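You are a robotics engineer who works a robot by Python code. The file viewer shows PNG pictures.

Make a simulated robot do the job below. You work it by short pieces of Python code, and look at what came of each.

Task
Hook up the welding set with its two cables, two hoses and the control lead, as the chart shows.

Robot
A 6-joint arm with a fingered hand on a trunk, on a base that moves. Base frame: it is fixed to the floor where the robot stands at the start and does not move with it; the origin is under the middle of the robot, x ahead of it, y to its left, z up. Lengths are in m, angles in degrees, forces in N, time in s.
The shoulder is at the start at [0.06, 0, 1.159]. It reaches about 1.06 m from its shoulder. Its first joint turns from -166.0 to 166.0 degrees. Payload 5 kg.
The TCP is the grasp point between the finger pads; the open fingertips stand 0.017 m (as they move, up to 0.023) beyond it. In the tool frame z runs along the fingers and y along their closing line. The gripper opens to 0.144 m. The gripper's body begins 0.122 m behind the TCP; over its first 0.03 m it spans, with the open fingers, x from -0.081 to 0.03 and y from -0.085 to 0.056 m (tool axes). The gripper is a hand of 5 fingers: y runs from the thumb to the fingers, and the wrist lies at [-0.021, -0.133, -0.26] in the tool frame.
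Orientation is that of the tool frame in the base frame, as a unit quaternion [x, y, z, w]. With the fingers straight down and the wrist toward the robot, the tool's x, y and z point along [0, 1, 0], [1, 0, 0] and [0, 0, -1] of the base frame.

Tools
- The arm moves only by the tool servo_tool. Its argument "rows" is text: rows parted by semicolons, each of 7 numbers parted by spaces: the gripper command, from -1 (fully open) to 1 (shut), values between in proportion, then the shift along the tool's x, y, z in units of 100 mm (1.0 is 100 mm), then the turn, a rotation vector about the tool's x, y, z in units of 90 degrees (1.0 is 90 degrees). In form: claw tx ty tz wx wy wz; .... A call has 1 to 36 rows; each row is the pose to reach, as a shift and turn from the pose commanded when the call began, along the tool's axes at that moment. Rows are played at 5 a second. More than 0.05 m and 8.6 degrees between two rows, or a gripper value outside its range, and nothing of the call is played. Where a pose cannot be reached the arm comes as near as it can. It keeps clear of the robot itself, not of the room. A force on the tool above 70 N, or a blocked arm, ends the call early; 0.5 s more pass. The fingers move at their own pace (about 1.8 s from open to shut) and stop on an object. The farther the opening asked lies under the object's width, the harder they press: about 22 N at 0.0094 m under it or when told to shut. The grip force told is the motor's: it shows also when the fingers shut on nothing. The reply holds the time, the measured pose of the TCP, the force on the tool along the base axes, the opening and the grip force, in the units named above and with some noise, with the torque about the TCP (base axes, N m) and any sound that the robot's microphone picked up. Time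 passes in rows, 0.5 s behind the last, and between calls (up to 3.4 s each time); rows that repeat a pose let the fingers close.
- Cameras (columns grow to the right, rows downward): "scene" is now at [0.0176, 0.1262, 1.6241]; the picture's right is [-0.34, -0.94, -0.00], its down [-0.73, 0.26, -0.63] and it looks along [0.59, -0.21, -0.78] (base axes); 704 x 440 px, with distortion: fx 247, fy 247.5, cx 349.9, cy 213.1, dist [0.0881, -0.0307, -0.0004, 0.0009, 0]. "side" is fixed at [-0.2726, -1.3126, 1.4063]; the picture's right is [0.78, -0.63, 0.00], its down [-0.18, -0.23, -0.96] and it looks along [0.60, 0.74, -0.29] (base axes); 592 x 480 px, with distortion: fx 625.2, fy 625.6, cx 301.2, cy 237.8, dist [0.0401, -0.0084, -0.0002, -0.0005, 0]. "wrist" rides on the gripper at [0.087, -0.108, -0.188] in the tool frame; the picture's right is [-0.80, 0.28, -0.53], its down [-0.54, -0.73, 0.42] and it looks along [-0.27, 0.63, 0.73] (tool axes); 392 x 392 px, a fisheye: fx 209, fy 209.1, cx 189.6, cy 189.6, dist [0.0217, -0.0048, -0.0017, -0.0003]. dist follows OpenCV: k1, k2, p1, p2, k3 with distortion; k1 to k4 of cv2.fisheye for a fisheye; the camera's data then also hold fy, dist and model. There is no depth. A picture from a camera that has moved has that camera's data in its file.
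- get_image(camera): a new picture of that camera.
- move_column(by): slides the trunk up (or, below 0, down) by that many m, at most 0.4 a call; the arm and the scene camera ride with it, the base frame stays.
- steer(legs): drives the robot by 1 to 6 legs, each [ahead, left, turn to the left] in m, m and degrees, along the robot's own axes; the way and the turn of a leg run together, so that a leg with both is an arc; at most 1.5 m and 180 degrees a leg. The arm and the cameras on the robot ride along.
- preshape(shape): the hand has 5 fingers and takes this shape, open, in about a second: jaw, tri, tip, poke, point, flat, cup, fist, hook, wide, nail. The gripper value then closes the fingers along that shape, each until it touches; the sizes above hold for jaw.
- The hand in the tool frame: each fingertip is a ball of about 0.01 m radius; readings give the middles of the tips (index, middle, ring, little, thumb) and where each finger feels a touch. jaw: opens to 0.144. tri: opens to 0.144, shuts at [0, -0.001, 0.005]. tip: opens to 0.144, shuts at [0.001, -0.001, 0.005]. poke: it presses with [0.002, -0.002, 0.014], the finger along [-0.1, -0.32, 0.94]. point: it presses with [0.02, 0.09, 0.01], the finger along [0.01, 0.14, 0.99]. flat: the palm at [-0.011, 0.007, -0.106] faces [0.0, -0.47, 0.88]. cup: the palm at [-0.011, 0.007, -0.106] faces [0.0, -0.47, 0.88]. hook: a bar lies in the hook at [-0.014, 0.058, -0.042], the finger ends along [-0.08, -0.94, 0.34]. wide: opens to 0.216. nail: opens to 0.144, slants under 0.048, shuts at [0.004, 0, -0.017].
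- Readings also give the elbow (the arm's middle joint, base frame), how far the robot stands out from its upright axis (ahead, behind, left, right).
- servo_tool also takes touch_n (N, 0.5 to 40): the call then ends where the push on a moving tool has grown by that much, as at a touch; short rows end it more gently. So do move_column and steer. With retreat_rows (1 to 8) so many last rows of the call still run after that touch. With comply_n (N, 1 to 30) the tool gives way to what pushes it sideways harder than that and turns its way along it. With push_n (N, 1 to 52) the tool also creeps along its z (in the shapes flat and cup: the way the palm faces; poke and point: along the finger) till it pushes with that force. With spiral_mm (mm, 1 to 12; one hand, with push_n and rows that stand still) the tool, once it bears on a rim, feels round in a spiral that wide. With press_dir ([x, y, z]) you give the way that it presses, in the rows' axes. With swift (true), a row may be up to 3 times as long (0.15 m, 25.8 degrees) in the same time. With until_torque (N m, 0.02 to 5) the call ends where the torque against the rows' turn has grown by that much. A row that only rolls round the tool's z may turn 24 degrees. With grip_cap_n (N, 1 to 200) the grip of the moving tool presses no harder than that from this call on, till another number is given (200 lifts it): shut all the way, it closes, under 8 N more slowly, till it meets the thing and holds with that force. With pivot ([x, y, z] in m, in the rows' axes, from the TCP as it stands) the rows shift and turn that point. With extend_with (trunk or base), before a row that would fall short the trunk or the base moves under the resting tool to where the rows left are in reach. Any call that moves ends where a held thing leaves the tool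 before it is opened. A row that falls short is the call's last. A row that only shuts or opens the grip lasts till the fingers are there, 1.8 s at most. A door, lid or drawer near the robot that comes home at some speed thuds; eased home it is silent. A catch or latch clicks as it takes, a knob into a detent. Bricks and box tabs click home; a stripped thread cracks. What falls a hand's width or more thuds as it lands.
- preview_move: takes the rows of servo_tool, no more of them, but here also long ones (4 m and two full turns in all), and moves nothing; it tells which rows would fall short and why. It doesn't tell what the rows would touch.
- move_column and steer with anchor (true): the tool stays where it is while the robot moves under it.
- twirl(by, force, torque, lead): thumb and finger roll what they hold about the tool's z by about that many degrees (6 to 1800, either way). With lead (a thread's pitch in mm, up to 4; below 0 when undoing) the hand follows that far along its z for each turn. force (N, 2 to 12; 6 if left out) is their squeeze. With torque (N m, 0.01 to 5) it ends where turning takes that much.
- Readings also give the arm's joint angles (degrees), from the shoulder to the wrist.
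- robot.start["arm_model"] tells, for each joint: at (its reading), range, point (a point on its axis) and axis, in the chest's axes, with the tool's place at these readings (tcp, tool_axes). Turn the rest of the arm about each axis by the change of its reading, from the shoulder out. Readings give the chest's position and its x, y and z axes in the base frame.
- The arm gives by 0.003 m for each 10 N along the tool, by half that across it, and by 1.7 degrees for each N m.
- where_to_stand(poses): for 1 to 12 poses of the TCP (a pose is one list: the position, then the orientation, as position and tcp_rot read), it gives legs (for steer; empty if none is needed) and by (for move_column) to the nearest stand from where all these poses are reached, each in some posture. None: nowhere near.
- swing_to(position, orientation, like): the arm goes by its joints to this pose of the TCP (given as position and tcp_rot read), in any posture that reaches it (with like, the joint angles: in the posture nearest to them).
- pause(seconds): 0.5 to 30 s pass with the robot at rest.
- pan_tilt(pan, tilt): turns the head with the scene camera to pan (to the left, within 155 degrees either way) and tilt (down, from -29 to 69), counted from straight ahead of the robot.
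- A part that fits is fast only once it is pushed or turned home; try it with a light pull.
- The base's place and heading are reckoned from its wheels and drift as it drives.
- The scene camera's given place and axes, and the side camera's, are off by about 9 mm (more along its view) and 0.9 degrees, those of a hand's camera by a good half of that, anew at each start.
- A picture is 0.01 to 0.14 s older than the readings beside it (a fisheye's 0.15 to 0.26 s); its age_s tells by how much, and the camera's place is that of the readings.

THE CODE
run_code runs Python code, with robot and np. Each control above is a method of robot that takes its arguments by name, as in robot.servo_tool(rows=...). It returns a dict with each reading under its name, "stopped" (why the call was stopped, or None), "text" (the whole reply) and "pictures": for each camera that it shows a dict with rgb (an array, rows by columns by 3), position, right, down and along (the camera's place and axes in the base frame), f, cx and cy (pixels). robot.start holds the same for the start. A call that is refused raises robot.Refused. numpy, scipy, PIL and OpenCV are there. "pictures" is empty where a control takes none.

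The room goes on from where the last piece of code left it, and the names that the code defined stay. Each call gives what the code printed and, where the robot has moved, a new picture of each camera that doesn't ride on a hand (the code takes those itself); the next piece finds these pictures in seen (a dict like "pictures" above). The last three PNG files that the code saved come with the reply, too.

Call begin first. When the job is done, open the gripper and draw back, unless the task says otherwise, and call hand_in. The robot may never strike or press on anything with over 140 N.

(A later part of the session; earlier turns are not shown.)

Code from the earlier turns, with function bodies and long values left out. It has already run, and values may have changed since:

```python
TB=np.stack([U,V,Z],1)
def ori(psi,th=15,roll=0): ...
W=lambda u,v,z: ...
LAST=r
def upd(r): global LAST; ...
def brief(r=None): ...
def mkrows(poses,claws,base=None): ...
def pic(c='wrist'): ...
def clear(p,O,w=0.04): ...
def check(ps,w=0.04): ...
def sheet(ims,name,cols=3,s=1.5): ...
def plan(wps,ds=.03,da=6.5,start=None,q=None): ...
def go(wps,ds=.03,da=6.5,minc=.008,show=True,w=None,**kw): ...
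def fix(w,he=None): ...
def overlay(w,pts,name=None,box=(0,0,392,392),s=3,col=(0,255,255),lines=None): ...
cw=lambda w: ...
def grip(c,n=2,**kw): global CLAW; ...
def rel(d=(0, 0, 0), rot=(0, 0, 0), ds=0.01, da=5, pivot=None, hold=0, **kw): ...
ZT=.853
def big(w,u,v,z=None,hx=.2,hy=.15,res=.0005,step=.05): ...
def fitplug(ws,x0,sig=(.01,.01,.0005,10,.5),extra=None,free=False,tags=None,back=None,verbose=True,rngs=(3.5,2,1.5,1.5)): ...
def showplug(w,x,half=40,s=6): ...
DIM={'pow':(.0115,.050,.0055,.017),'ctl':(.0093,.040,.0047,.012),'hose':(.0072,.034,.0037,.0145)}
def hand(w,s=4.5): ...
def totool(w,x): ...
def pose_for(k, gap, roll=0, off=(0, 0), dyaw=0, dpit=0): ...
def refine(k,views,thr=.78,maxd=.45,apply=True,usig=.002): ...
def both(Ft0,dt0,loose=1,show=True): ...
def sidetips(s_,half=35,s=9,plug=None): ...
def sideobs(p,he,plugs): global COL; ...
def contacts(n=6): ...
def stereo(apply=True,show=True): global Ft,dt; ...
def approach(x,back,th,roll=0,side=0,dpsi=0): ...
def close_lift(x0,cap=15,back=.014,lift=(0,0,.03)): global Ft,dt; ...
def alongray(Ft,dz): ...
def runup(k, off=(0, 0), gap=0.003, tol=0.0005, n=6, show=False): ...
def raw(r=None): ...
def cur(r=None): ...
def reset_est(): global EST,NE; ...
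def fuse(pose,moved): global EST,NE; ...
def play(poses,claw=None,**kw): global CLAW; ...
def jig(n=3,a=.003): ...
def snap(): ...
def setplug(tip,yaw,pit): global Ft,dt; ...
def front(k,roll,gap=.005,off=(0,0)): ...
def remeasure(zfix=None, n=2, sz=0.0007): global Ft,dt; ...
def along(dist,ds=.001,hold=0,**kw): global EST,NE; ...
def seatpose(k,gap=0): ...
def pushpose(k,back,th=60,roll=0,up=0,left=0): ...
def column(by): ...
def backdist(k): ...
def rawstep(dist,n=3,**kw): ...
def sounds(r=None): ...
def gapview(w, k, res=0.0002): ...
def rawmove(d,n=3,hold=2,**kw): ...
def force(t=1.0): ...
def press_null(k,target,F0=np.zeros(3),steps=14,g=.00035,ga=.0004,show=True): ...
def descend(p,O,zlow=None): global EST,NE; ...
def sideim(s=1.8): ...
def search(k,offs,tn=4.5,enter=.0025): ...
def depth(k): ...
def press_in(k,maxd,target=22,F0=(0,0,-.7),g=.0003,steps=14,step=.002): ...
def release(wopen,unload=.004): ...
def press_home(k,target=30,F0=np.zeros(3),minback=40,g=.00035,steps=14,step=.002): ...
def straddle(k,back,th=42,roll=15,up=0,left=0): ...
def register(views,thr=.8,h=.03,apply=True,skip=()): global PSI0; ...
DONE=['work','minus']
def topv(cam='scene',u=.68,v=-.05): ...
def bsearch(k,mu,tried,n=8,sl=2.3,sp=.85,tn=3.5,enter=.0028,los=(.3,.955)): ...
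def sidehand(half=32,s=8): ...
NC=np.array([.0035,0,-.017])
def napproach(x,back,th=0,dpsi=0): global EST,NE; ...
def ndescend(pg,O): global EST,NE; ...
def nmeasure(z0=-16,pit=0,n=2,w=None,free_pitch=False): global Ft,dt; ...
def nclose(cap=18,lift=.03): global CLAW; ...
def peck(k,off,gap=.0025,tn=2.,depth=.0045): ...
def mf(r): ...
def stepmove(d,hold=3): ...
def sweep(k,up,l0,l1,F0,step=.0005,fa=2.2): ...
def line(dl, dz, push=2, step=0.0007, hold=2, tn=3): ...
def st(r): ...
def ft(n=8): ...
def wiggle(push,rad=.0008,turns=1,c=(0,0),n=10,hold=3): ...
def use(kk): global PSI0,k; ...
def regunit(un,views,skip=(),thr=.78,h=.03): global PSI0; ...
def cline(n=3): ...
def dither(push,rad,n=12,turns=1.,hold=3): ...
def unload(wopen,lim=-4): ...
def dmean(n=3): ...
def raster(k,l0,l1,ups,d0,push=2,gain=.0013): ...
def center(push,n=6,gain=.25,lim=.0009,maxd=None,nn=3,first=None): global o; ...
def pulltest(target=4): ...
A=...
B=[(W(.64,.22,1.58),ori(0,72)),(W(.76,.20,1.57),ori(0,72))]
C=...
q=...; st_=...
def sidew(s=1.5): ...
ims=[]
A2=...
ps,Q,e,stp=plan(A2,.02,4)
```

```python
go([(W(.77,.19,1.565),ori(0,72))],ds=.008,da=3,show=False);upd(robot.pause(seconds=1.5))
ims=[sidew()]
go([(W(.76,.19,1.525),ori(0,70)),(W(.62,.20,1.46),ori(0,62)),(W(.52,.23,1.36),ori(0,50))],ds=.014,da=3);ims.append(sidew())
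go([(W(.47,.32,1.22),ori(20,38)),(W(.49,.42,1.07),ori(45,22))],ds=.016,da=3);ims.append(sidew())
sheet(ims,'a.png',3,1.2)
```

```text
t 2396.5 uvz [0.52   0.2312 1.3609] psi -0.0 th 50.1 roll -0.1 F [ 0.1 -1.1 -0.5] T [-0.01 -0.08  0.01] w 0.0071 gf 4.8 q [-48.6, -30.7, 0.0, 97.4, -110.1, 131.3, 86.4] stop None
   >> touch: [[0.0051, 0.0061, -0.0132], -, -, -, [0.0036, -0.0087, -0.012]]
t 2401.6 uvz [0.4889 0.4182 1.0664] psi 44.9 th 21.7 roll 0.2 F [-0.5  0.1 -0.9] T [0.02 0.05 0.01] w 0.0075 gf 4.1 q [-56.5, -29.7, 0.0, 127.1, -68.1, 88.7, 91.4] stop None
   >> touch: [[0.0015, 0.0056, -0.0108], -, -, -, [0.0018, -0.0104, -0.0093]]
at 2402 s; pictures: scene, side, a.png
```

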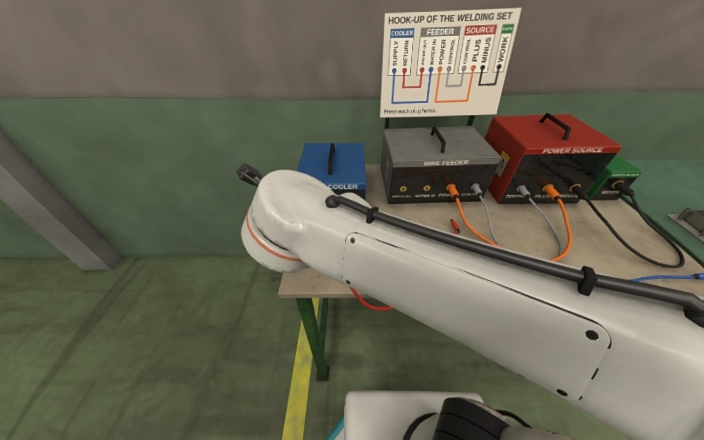

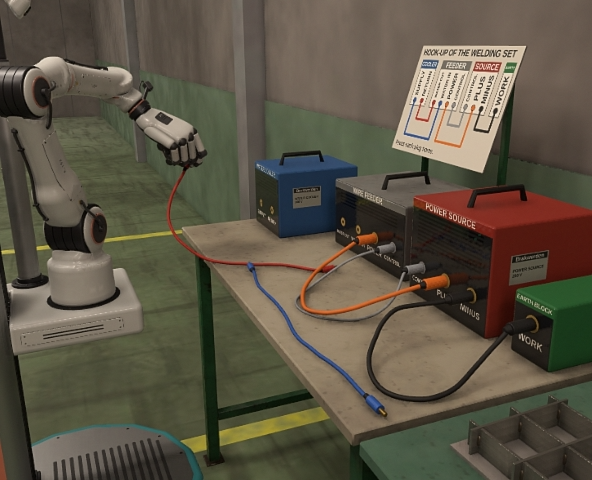

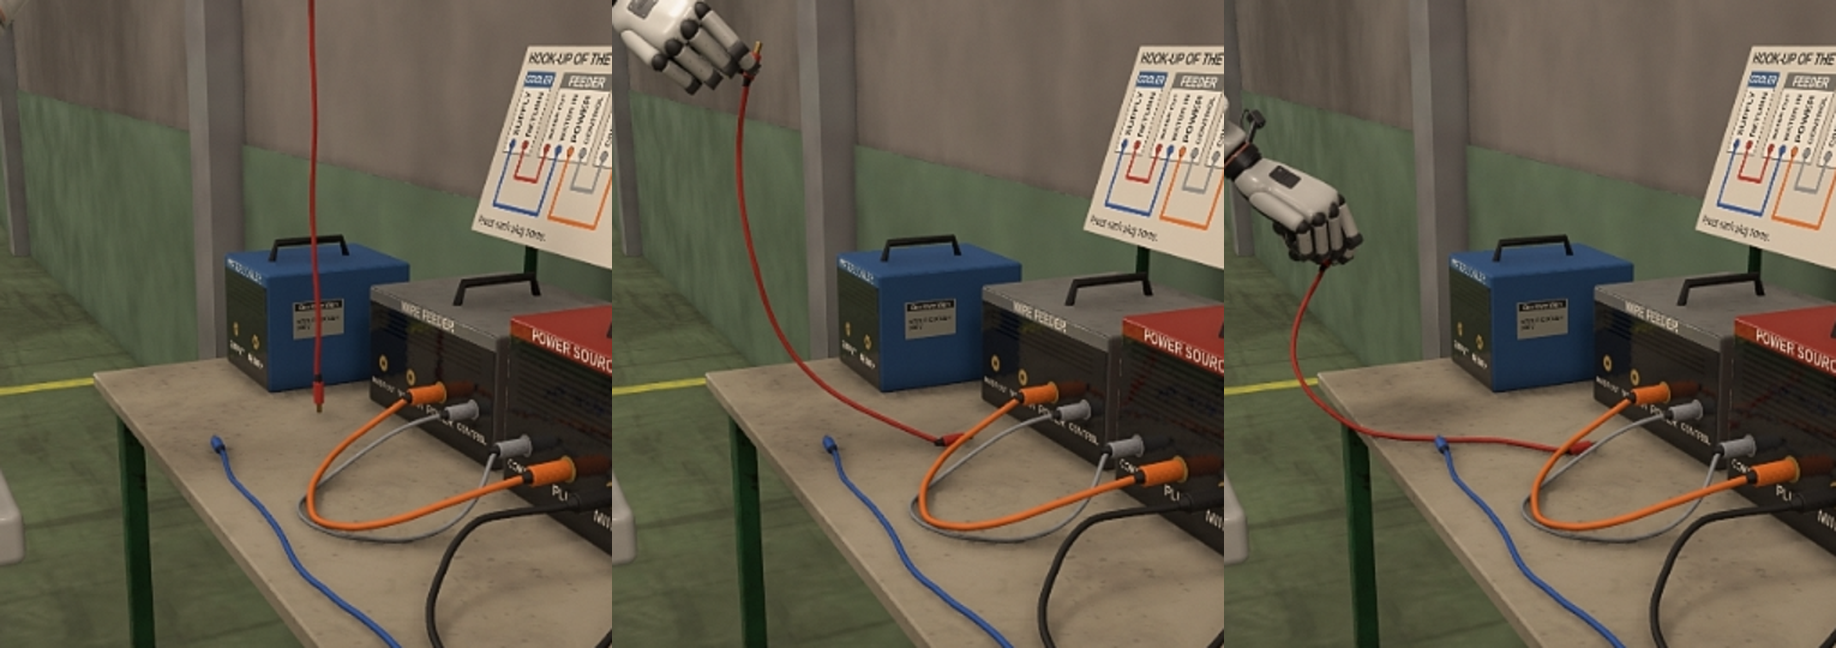

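```python
O=ori(50,9)
go([(W(.56,.44,.97),ori(50,12)),(W(.605,.445,.885),O)],ds=.016,da=3,show=False)
ndescend(np.array([.605,.445,0]),O);contacts(1)
w=fix(snap())
sheet([np.asarray(hand(w)),np.asarray(overlay(w,[],s=1.5)),sidew()],'a.png',3,1)
```

```text
t 2411.7 uvz [0.6049 0.4446 0.8486] psi 49.9 th 9.0 roll -0.4 F [-0.3  0.6  1.1] T [ 0.02  0.02 -0.03] w 0.0072 gf 5.0 q [-43.3, 5.1, 0.0, 125.1, -66.3, 57.2, 105.4] stop stopped in row 18: the force on the tool changed by as much as was asked; the commanded pose now lies on the row's line, as far along as the tool got
   >> touch: [[0.0059, 0.006, -0.0108], -, -, -, [-0.0012, -0.009, -0.0071]]
   >> stopped in row 18: the force on the tool changed by as much as was asked; the commanded pose now lies on the row's line, as far along as the tool got
   contacts [[6.1, 5.2, -12.5], [nan, nan, nan], [-1.4, -9.3, -7.3]] tips [[5.5, 13.0, -15.1], [-11.8, -4.0, -79.8], [3.9, -16.8, -17.2]] w 7.2
at 2413 s; pictures: scene, side, a.png
```

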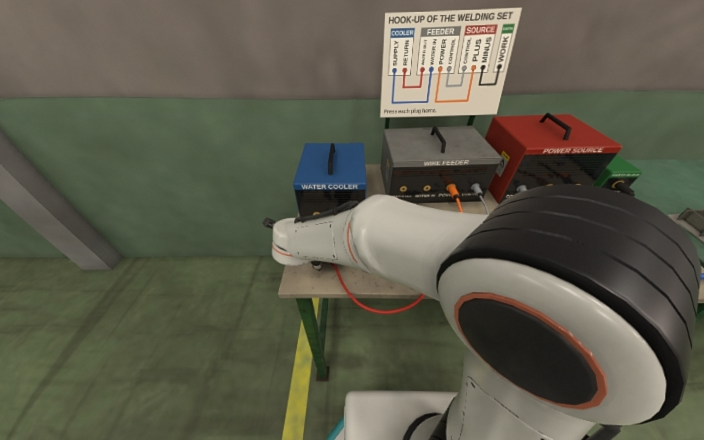

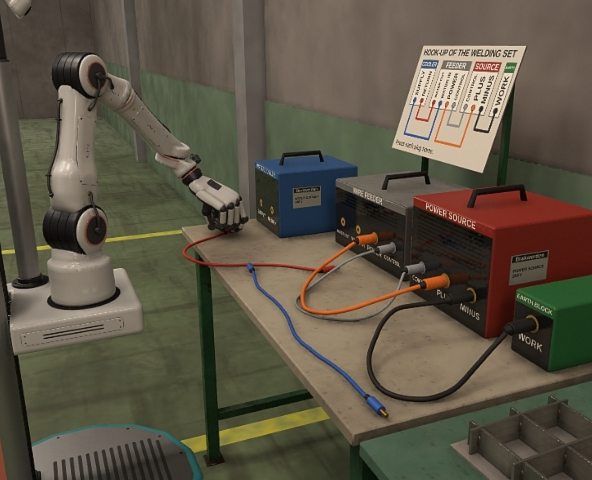

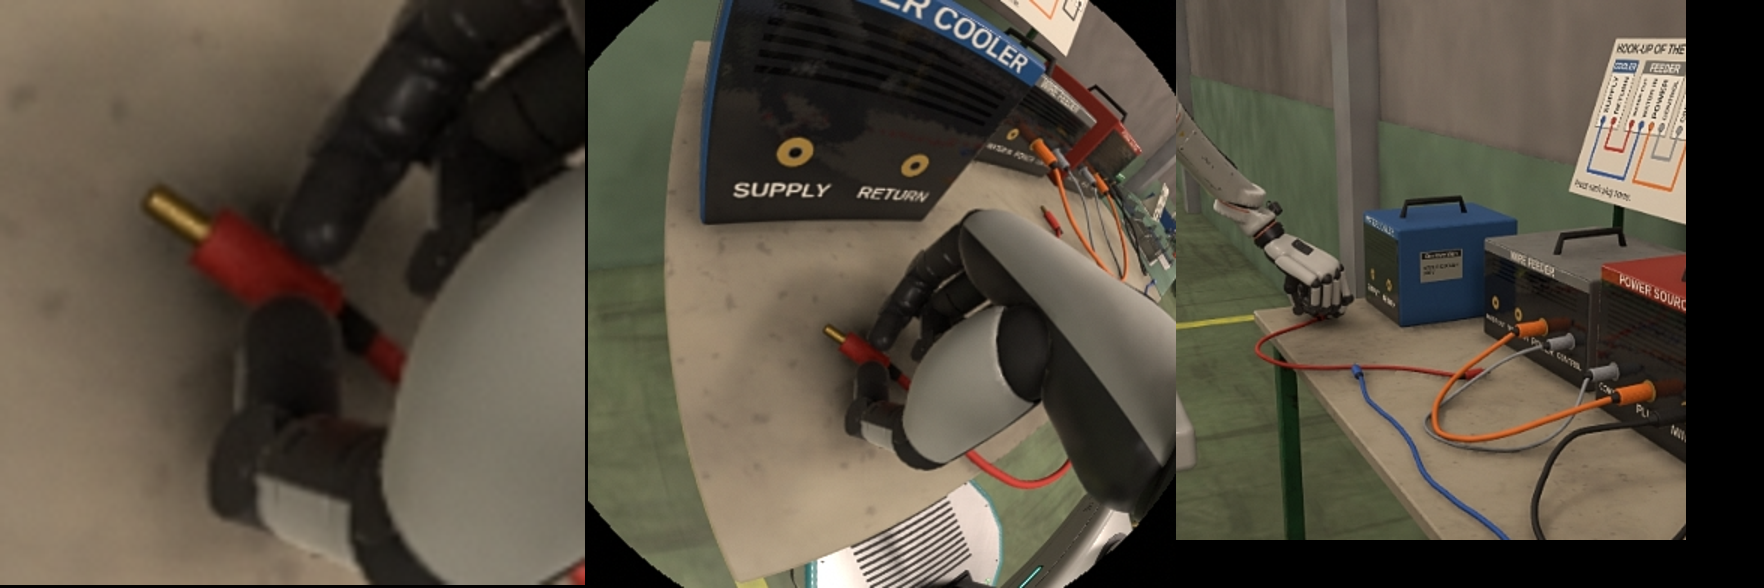

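```python
import inspect
print(brief if False else '')
r=robot.pause(seconds=.5)
print(r['text'])
```

```text
<lambda> (w)
clock: 2413.2
position: [0.7055, 0.2569, 0.8487]
tcp_rot: [0.954, 0.288, 0.076, -0.019]
wrist_force: [1.2, 0.2, 0.3]
mean force: [0.11, 0.61, 0.04]
torque: [-0.02, 0.03, -0.05]
grip_width: 0.0072
grasp_force: 4.5
shape: nail
fingertips: [[0.0055, 0.013, -0.0151], [-0.0118, -0.004, -0.0798], [-0.0354, -0.0069, -0.0893], [-0.0519, -0.0096, -0.097], [0.0039, -0.0168, -0.0172]]
touch: [[0.0052, 0.0061, -0.0124], -, -, -, [-0.0009, -0.0088, -0.0085]]
joint angles: [-43.3, 5.1, 0.0, 125.1, -66.3, 57.2, 105.5]
elbow: [0.2768, 0.1811, 1.3361]
trunk travel left (down, up): [-0.398, 0.192]
robot x, y, heading: [0.1582, 0.1703, -16.1]
stands out: [0.562, 0.319, 0.383, 0.319]
chest position: [0.1568, 0.1674, 0.9873]
chest axes: [[0.9592, -0.2828, -0.0005], [0.2828, 0.9592, -0.0011], [0.0008, 0.0009, 1.0]]
head pan, tilt: [0.0, 42.1]
at 2413 s; pictures: scene, side
```

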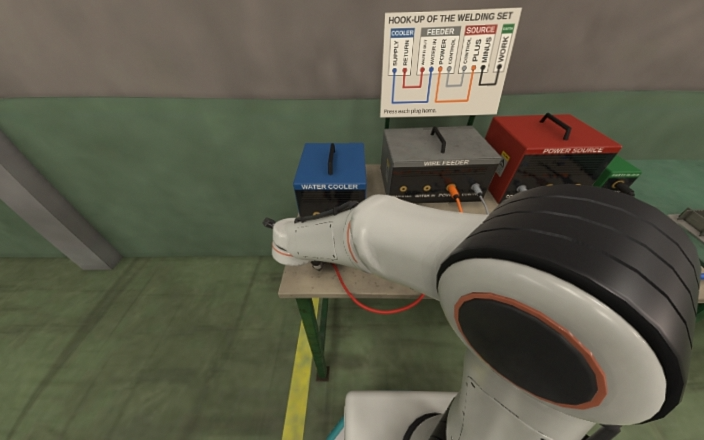

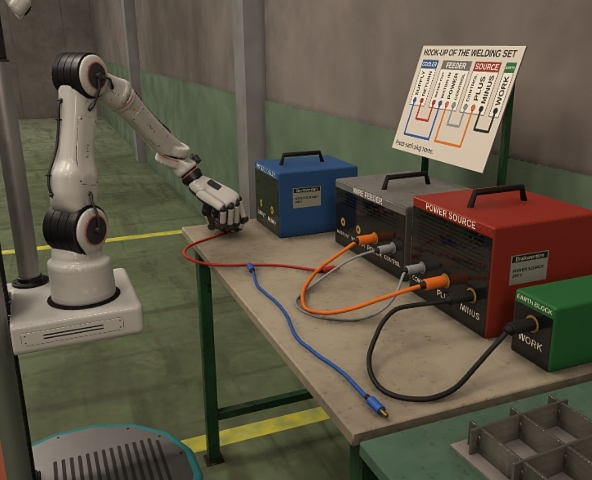

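```python
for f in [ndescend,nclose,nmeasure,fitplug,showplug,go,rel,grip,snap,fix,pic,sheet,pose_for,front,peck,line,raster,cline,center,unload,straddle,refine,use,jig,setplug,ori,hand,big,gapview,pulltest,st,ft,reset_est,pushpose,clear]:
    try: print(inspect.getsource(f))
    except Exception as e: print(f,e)
print(NC,DIM,DONE)
w=fix(snap())
from PIL import Image
Image.fromarray(w['rgb']).resize((1176,1176),Image.LANCZOS).save('w.png')
```

```text
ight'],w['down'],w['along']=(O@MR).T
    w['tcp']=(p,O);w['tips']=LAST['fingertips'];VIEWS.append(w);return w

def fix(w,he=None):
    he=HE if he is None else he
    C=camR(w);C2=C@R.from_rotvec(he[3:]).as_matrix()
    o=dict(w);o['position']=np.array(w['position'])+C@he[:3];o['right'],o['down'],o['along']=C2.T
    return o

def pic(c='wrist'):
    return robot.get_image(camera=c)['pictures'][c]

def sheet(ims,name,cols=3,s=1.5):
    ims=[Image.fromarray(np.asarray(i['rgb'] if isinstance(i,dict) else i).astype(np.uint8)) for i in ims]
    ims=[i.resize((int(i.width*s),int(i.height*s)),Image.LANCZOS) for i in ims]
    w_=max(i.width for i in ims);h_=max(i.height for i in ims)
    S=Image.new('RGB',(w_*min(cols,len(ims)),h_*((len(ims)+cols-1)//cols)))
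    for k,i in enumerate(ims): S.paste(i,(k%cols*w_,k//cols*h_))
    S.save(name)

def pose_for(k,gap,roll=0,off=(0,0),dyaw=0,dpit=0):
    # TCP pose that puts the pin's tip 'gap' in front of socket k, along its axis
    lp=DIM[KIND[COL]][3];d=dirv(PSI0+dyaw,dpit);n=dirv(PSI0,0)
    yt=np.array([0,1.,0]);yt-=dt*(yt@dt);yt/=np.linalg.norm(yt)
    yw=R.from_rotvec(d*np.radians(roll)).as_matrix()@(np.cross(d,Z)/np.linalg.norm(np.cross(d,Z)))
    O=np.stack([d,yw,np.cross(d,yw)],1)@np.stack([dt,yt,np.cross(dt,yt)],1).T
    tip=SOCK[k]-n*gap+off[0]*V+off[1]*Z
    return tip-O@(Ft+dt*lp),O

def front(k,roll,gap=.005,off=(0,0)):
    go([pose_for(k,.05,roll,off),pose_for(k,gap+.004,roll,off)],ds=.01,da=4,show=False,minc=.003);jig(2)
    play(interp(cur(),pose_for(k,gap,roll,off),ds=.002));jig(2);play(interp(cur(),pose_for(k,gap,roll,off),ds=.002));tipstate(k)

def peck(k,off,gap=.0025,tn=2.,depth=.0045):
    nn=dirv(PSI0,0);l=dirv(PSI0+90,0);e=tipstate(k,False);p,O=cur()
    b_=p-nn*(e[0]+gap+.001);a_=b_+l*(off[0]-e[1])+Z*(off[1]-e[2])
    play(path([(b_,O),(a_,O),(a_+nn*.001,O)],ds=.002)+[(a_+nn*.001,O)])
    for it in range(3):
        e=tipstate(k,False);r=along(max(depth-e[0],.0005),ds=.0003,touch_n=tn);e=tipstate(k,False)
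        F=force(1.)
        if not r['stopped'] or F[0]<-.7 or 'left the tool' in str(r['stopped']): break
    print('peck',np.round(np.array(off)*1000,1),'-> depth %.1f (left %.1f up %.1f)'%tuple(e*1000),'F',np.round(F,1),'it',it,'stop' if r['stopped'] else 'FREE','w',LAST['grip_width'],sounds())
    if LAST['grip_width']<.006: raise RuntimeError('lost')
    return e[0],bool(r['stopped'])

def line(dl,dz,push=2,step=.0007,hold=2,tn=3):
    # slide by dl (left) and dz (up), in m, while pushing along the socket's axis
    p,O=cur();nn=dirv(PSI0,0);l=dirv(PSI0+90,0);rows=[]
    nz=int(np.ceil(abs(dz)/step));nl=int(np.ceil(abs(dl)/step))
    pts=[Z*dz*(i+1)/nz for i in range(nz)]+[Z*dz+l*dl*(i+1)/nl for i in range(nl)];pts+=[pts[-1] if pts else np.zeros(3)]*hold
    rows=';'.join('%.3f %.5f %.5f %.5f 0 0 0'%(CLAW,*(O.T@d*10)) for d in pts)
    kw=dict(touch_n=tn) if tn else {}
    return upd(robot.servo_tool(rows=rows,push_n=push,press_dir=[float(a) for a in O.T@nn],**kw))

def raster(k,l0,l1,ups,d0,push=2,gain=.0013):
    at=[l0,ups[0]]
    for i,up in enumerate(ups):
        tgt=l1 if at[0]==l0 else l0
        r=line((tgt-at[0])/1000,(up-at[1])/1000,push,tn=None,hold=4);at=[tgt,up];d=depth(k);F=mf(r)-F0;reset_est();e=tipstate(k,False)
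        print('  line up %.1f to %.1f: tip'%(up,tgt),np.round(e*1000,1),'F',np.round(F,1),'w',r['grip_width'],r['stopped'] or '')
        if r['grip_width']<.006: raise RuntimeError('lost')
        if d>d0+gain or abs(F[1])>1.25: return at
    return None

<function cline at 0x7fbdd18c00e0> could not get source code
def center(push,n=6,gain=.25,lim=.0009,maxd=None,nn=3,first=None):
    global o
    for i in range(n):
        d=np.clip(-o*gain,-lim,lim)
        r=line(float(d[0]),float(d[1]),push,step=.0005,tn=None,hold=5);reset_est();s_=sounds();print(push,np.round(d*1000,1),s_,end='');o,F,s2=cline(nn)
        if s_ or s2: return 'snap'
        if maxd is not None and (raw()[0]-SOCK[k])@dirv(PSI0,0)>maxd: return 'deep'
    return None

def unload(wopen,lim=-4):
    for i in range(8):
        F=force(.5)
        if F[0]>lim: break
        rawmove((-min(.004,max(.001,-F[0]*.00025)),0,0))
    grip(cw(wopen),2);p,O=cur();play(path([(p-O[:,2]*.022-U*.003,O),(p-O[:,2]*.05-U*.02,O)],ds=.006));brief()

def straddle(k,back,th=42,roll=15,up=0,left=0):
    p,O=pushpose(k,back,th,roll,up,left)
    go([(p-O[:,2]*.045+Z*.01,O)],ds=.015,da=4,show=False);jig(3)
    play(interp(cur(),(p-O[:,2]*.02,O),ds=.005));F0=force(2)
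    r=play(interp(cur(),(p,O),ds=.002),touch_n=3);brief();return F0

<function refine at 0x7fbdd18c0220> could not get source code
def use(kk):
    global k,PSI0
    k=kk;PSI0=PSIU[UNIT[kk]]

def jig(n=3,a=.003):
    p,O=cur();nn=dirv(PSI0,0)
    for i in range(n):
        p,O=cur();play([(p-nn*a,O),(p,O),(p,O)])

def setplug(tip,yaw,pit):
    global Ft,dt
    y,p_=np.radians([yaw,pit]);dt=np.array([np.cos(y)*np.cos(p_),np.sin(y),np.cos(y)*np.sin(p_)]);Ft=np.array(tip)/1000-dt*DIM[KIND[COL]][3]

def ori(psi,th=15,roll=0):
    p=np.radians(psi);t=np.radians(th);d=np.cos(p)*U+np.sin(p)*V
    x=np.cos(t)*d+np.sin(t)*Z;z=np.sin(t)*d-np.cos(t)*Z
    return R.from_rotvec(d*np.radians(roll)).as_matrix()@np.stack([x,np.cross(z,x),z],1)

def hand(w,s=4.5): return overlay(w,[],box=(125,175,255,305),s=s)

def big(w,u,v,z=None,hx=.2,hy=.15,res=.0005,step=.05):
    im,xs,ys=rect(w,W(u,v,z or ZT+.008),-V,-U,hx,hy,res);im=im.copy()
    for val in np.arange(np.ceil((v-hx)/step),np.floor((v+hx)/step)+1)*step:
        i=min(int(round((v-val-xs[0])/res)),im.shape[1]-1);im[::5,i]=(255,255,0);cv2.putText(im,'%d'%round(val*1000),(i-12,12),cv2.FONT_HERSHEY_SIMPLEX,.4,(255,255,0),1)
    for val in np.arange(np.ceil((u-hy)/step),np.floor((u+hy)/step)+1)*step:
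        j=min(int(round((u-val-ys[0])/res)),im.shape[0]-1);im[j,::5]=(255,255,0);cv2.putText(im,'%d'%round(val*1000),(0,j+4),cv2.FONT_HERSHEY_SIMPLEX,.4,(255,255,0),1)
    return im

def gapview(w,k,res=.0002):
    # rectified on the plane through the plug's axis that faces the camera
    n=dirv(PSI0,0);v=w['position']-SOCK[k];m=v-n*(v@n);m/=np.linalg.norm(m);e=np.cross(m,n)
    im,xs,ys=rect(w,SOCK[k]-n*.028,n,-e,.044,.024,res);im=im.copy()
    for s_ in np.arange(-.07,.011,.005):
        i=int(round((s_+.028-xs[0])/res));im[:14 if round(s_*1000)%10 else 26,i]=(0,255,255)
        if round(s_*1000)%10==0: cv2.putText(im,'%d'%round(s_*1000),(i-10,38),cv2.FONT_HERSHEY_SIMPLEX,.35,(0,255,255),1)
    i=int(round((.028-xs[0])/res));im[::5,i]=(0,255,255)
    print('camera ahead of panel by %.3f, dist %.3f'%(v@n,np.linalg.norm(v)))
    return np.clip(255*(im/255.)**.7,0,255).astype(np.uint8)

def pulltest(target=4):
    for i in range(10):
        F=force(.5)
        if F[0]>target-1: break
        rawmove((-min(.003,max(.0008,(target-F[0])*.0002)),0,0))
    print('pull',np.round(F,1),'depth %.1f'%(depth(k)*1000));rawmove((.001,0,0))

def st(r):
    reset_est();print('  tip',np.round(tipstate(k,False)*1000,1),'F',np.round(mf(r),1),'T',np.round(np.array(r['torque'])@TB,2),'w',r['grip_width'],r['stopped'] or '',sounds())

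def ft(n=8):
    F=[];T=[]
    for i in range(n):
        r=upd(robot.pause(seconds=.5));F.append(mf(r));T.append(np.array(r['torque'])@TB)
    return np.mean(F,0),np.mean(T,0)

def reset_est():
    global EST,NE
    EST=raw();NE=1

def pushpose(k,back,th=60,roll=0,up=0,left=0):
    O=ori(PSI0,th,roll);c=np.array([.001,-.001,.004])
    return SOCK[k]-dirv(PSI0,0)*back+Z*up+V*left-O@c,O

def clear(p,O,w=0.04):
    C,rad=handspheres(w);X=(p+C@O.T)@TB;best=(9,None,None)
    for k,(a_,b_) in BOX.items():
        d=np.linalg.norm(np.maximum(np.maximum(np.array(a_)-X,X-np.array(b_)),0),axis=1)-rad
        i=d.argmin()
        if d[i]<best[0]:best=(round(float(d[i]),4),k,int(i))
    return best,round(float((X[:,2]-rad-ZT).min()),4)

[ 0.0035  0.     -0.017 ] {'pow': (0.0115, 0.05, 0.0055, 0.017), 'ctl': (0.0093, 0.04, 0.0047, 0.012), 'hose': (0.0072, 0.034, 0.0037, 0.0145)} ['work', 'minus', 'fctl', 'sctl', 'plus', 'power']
at 2414 s; pictures: scene, side, w.png
```

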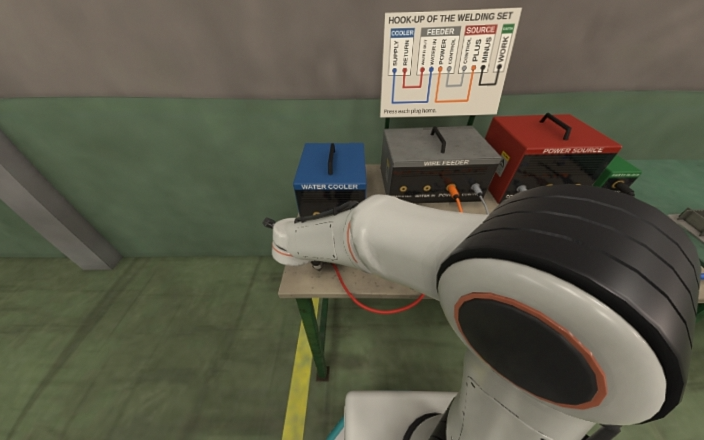

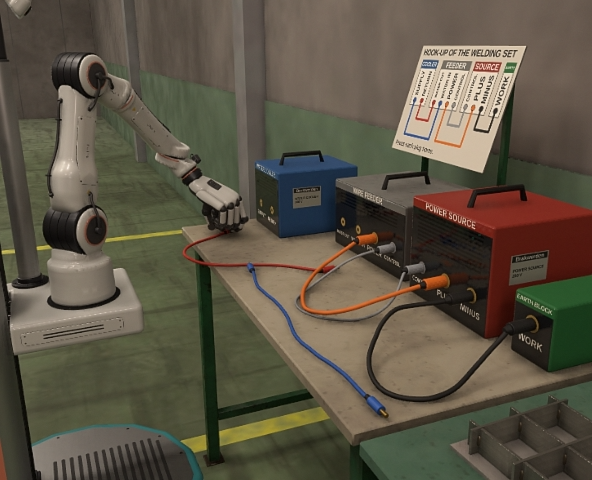

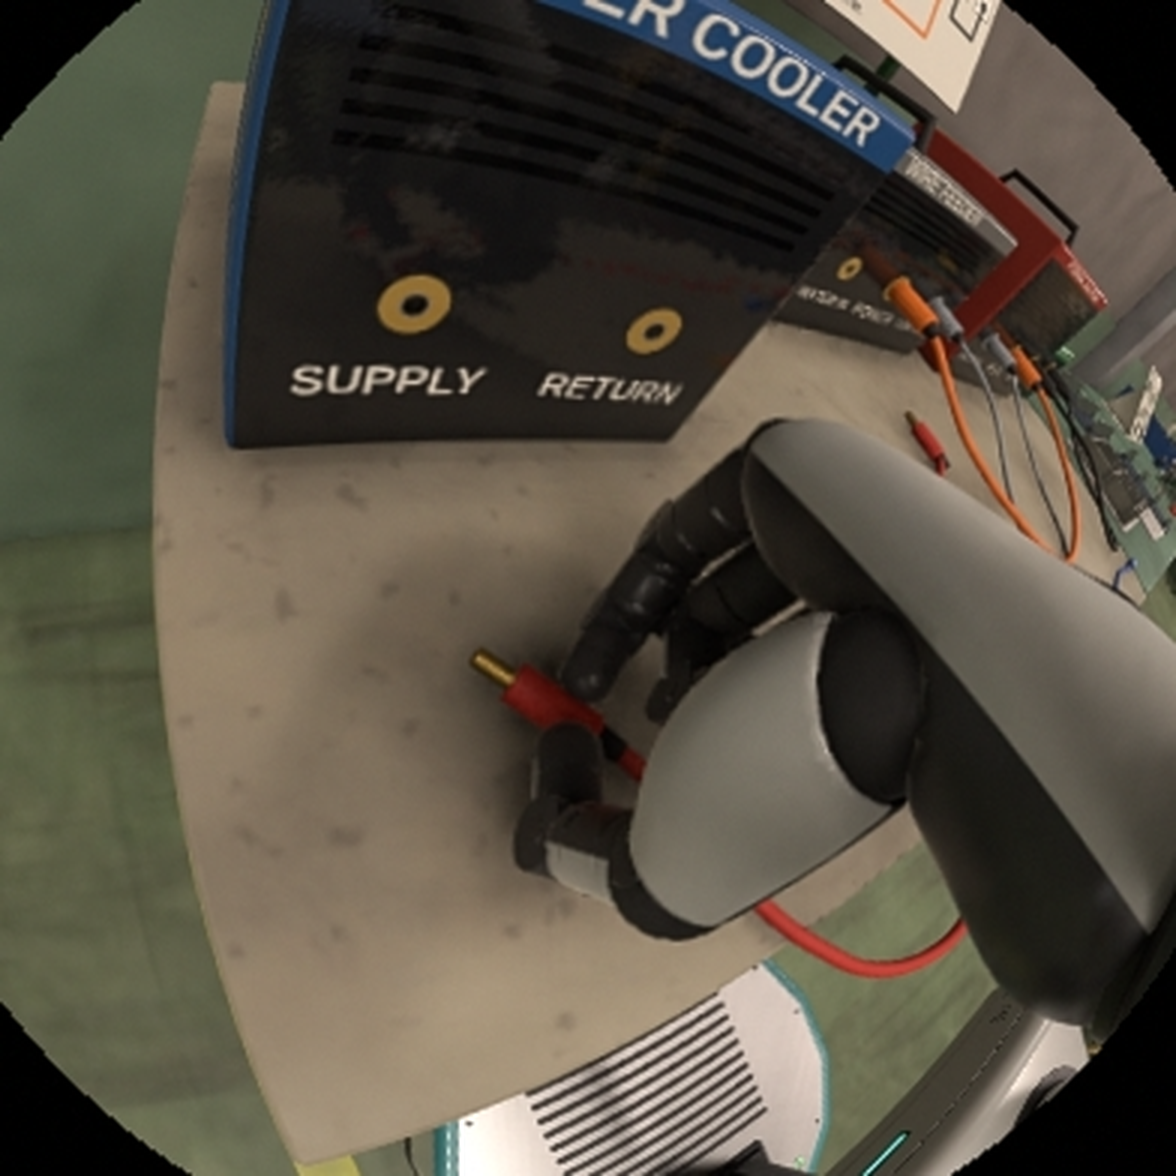

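```python
print(cw(.025),cw(.0144),cw(.02))
```

```text
0.6713286713286712 0.8195804195804196 0.7412587412587412
at 2414 s; pictures: none, as the robot has not moved
```

```python
grip(cw(.012),3);brief()
grip(cw(.025),3);brief()
w=fix(snap())
p,O=cur();c=(p+O@NC)@TB;print(c)
x=fitplug([w],[c[0]+.025*np.cos(np.radians(45)),c[1]+.025*np.sin(np.radians(45)),ZT+.0072,45,0],back=None,rngs=(7,5,3.5,2,1.5,1.5))
sheet([np.asarray(showplug(w,x)),np.asarray(hand(w))],'a.png',cols=2,s=1.2)
```

```text
t 2414.5 uvz [0.6051 0.4445 0.8489] psi 49.9 th 9.0 roll -0.4 F [0.3 0.3 0.4] T [ 0.03 -0.01 -0.05] w 0.0099 gf 0.1 q [-43.3, 5.0, 0.0, 125.1, -66.3, 57.2, 105.4] stop None
   >> touch: [[0.0073, 0.0062, -0.0121], -, -, -, [0.0, -0.0096, -0.0128]]
t 2415.8 uvz [0.605  0.4445 0.8486] psi 50.0 th 9.0 roll -0.3 F [-0.2  0.3  0.1] T [-0.01  0.03  0.  ] w 0.0253 gf 0.1 q [-43.2, 5.1, 0.0, 125.2, -66.3, 57.2, 105.4] stop None
[0.6055 0.4456 0.8659]
plug red [ 0.6183  0.4604  0.8602 28.5292  0.0643] n [38] cost 11.7
at 2416 s; pictures: scene, side, a.png
```

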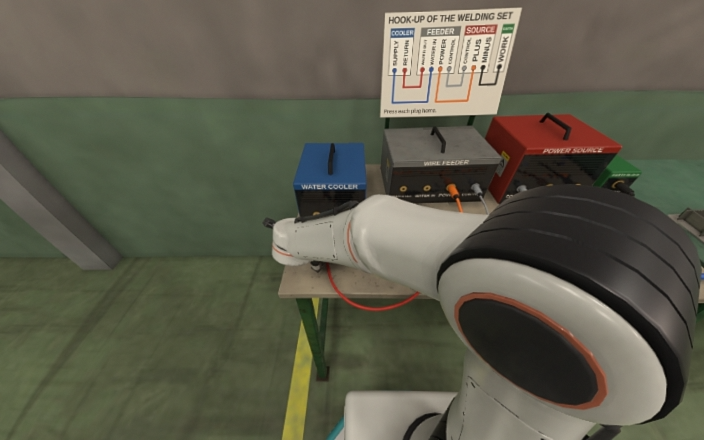

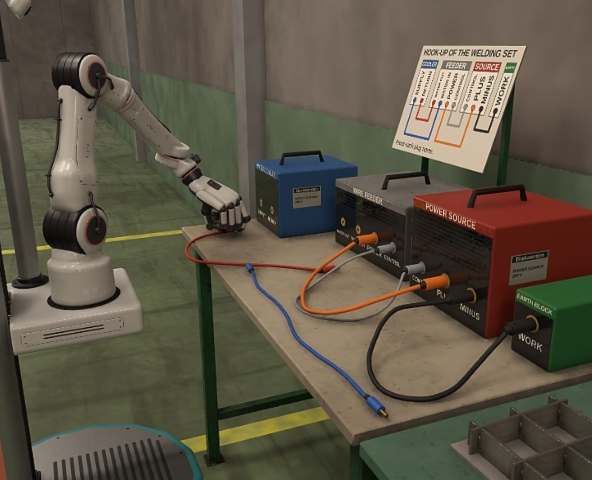

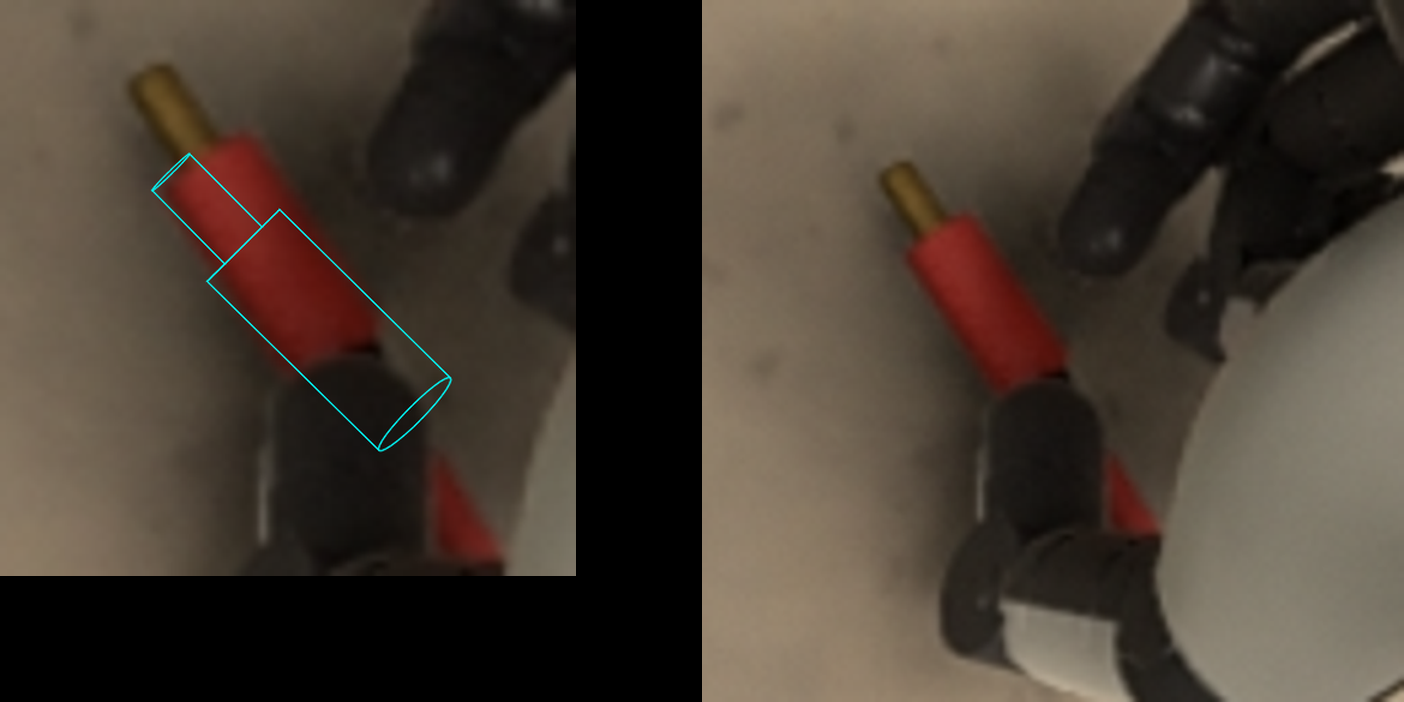

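```python
x=fitplug([w],[.631,.460,ZT+.0072,20,0],back=None,rngs=(7,5,3.5,2,1.5,1.5))
i1=np.asarray(showplug(w,x))
rel((0,0,.03),ds=.005);brief();robot.pause(seconds=1)
w=fix(snap());x=fitplug([w],x,back=None,rngs=(7,5,3.5,2,1.5,1.5))
sheet([i1,np.asarray(showplug(w,x)),np.asarray(hand(w))],'a.png',cols=3,s=1.)
```

```text
plug red [ 0.6317  0.4618  0.8603 16.5824  0.0448] n [56] cost 2.7 
t 2418.1 uvz [0.6038 0.4441 0.8792] psi 50.0 th 9.0 roll -0.3 F [-0.3 -0.4  0.1] T [ 0.02  0.01 -0.01] w 0.0253 gf 0.1 q [-43.2, 2.2, 0.0, 123.7, -64.6, 60.5, 100.1] stop None
plug red [ 0.6317  0.4618  0.8603 16.5824  0.0448] n [0] cost 0.0
at 2420 s; pictures: scene, side, a.png
```

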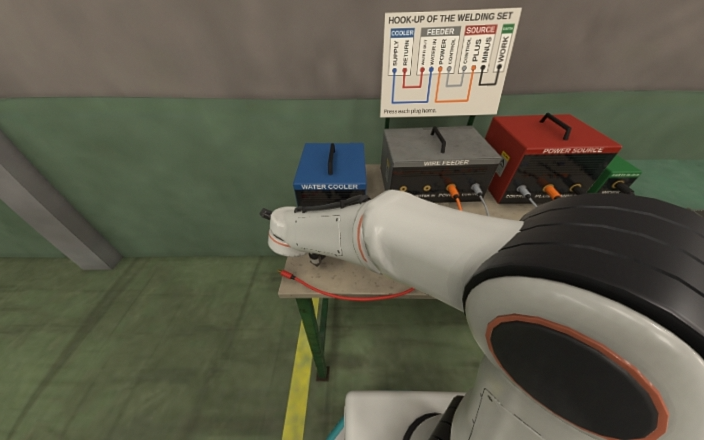

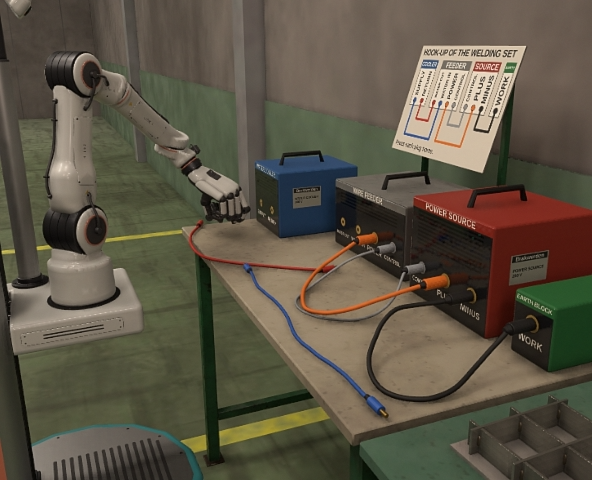

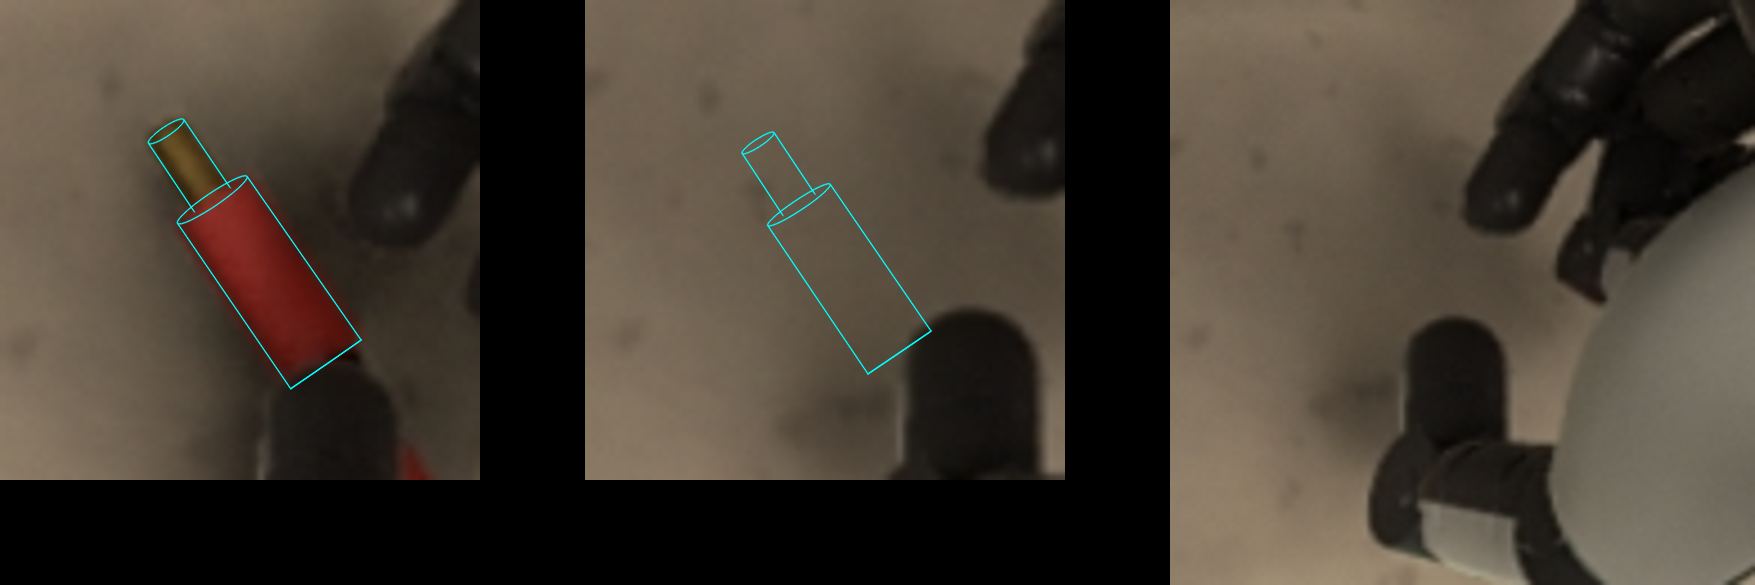

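```python
w=fix(snap())
Image.fromarray(w['rgb']).resize((1176,1176),Image.LANCZOS).save('w.png')
Image.fromarray(big(w,.58,.48,hx=.16,hy=.14,res=.0004)).save('b.png')
s=pic('side');Image.fromarray(s['rgb'][190:330,160:400]).resize((1440,840),Image.LANCZOS).save('s.png')
```

```text
at 2420 s; pictures: scene, side, w.png, b.png, s.png
```

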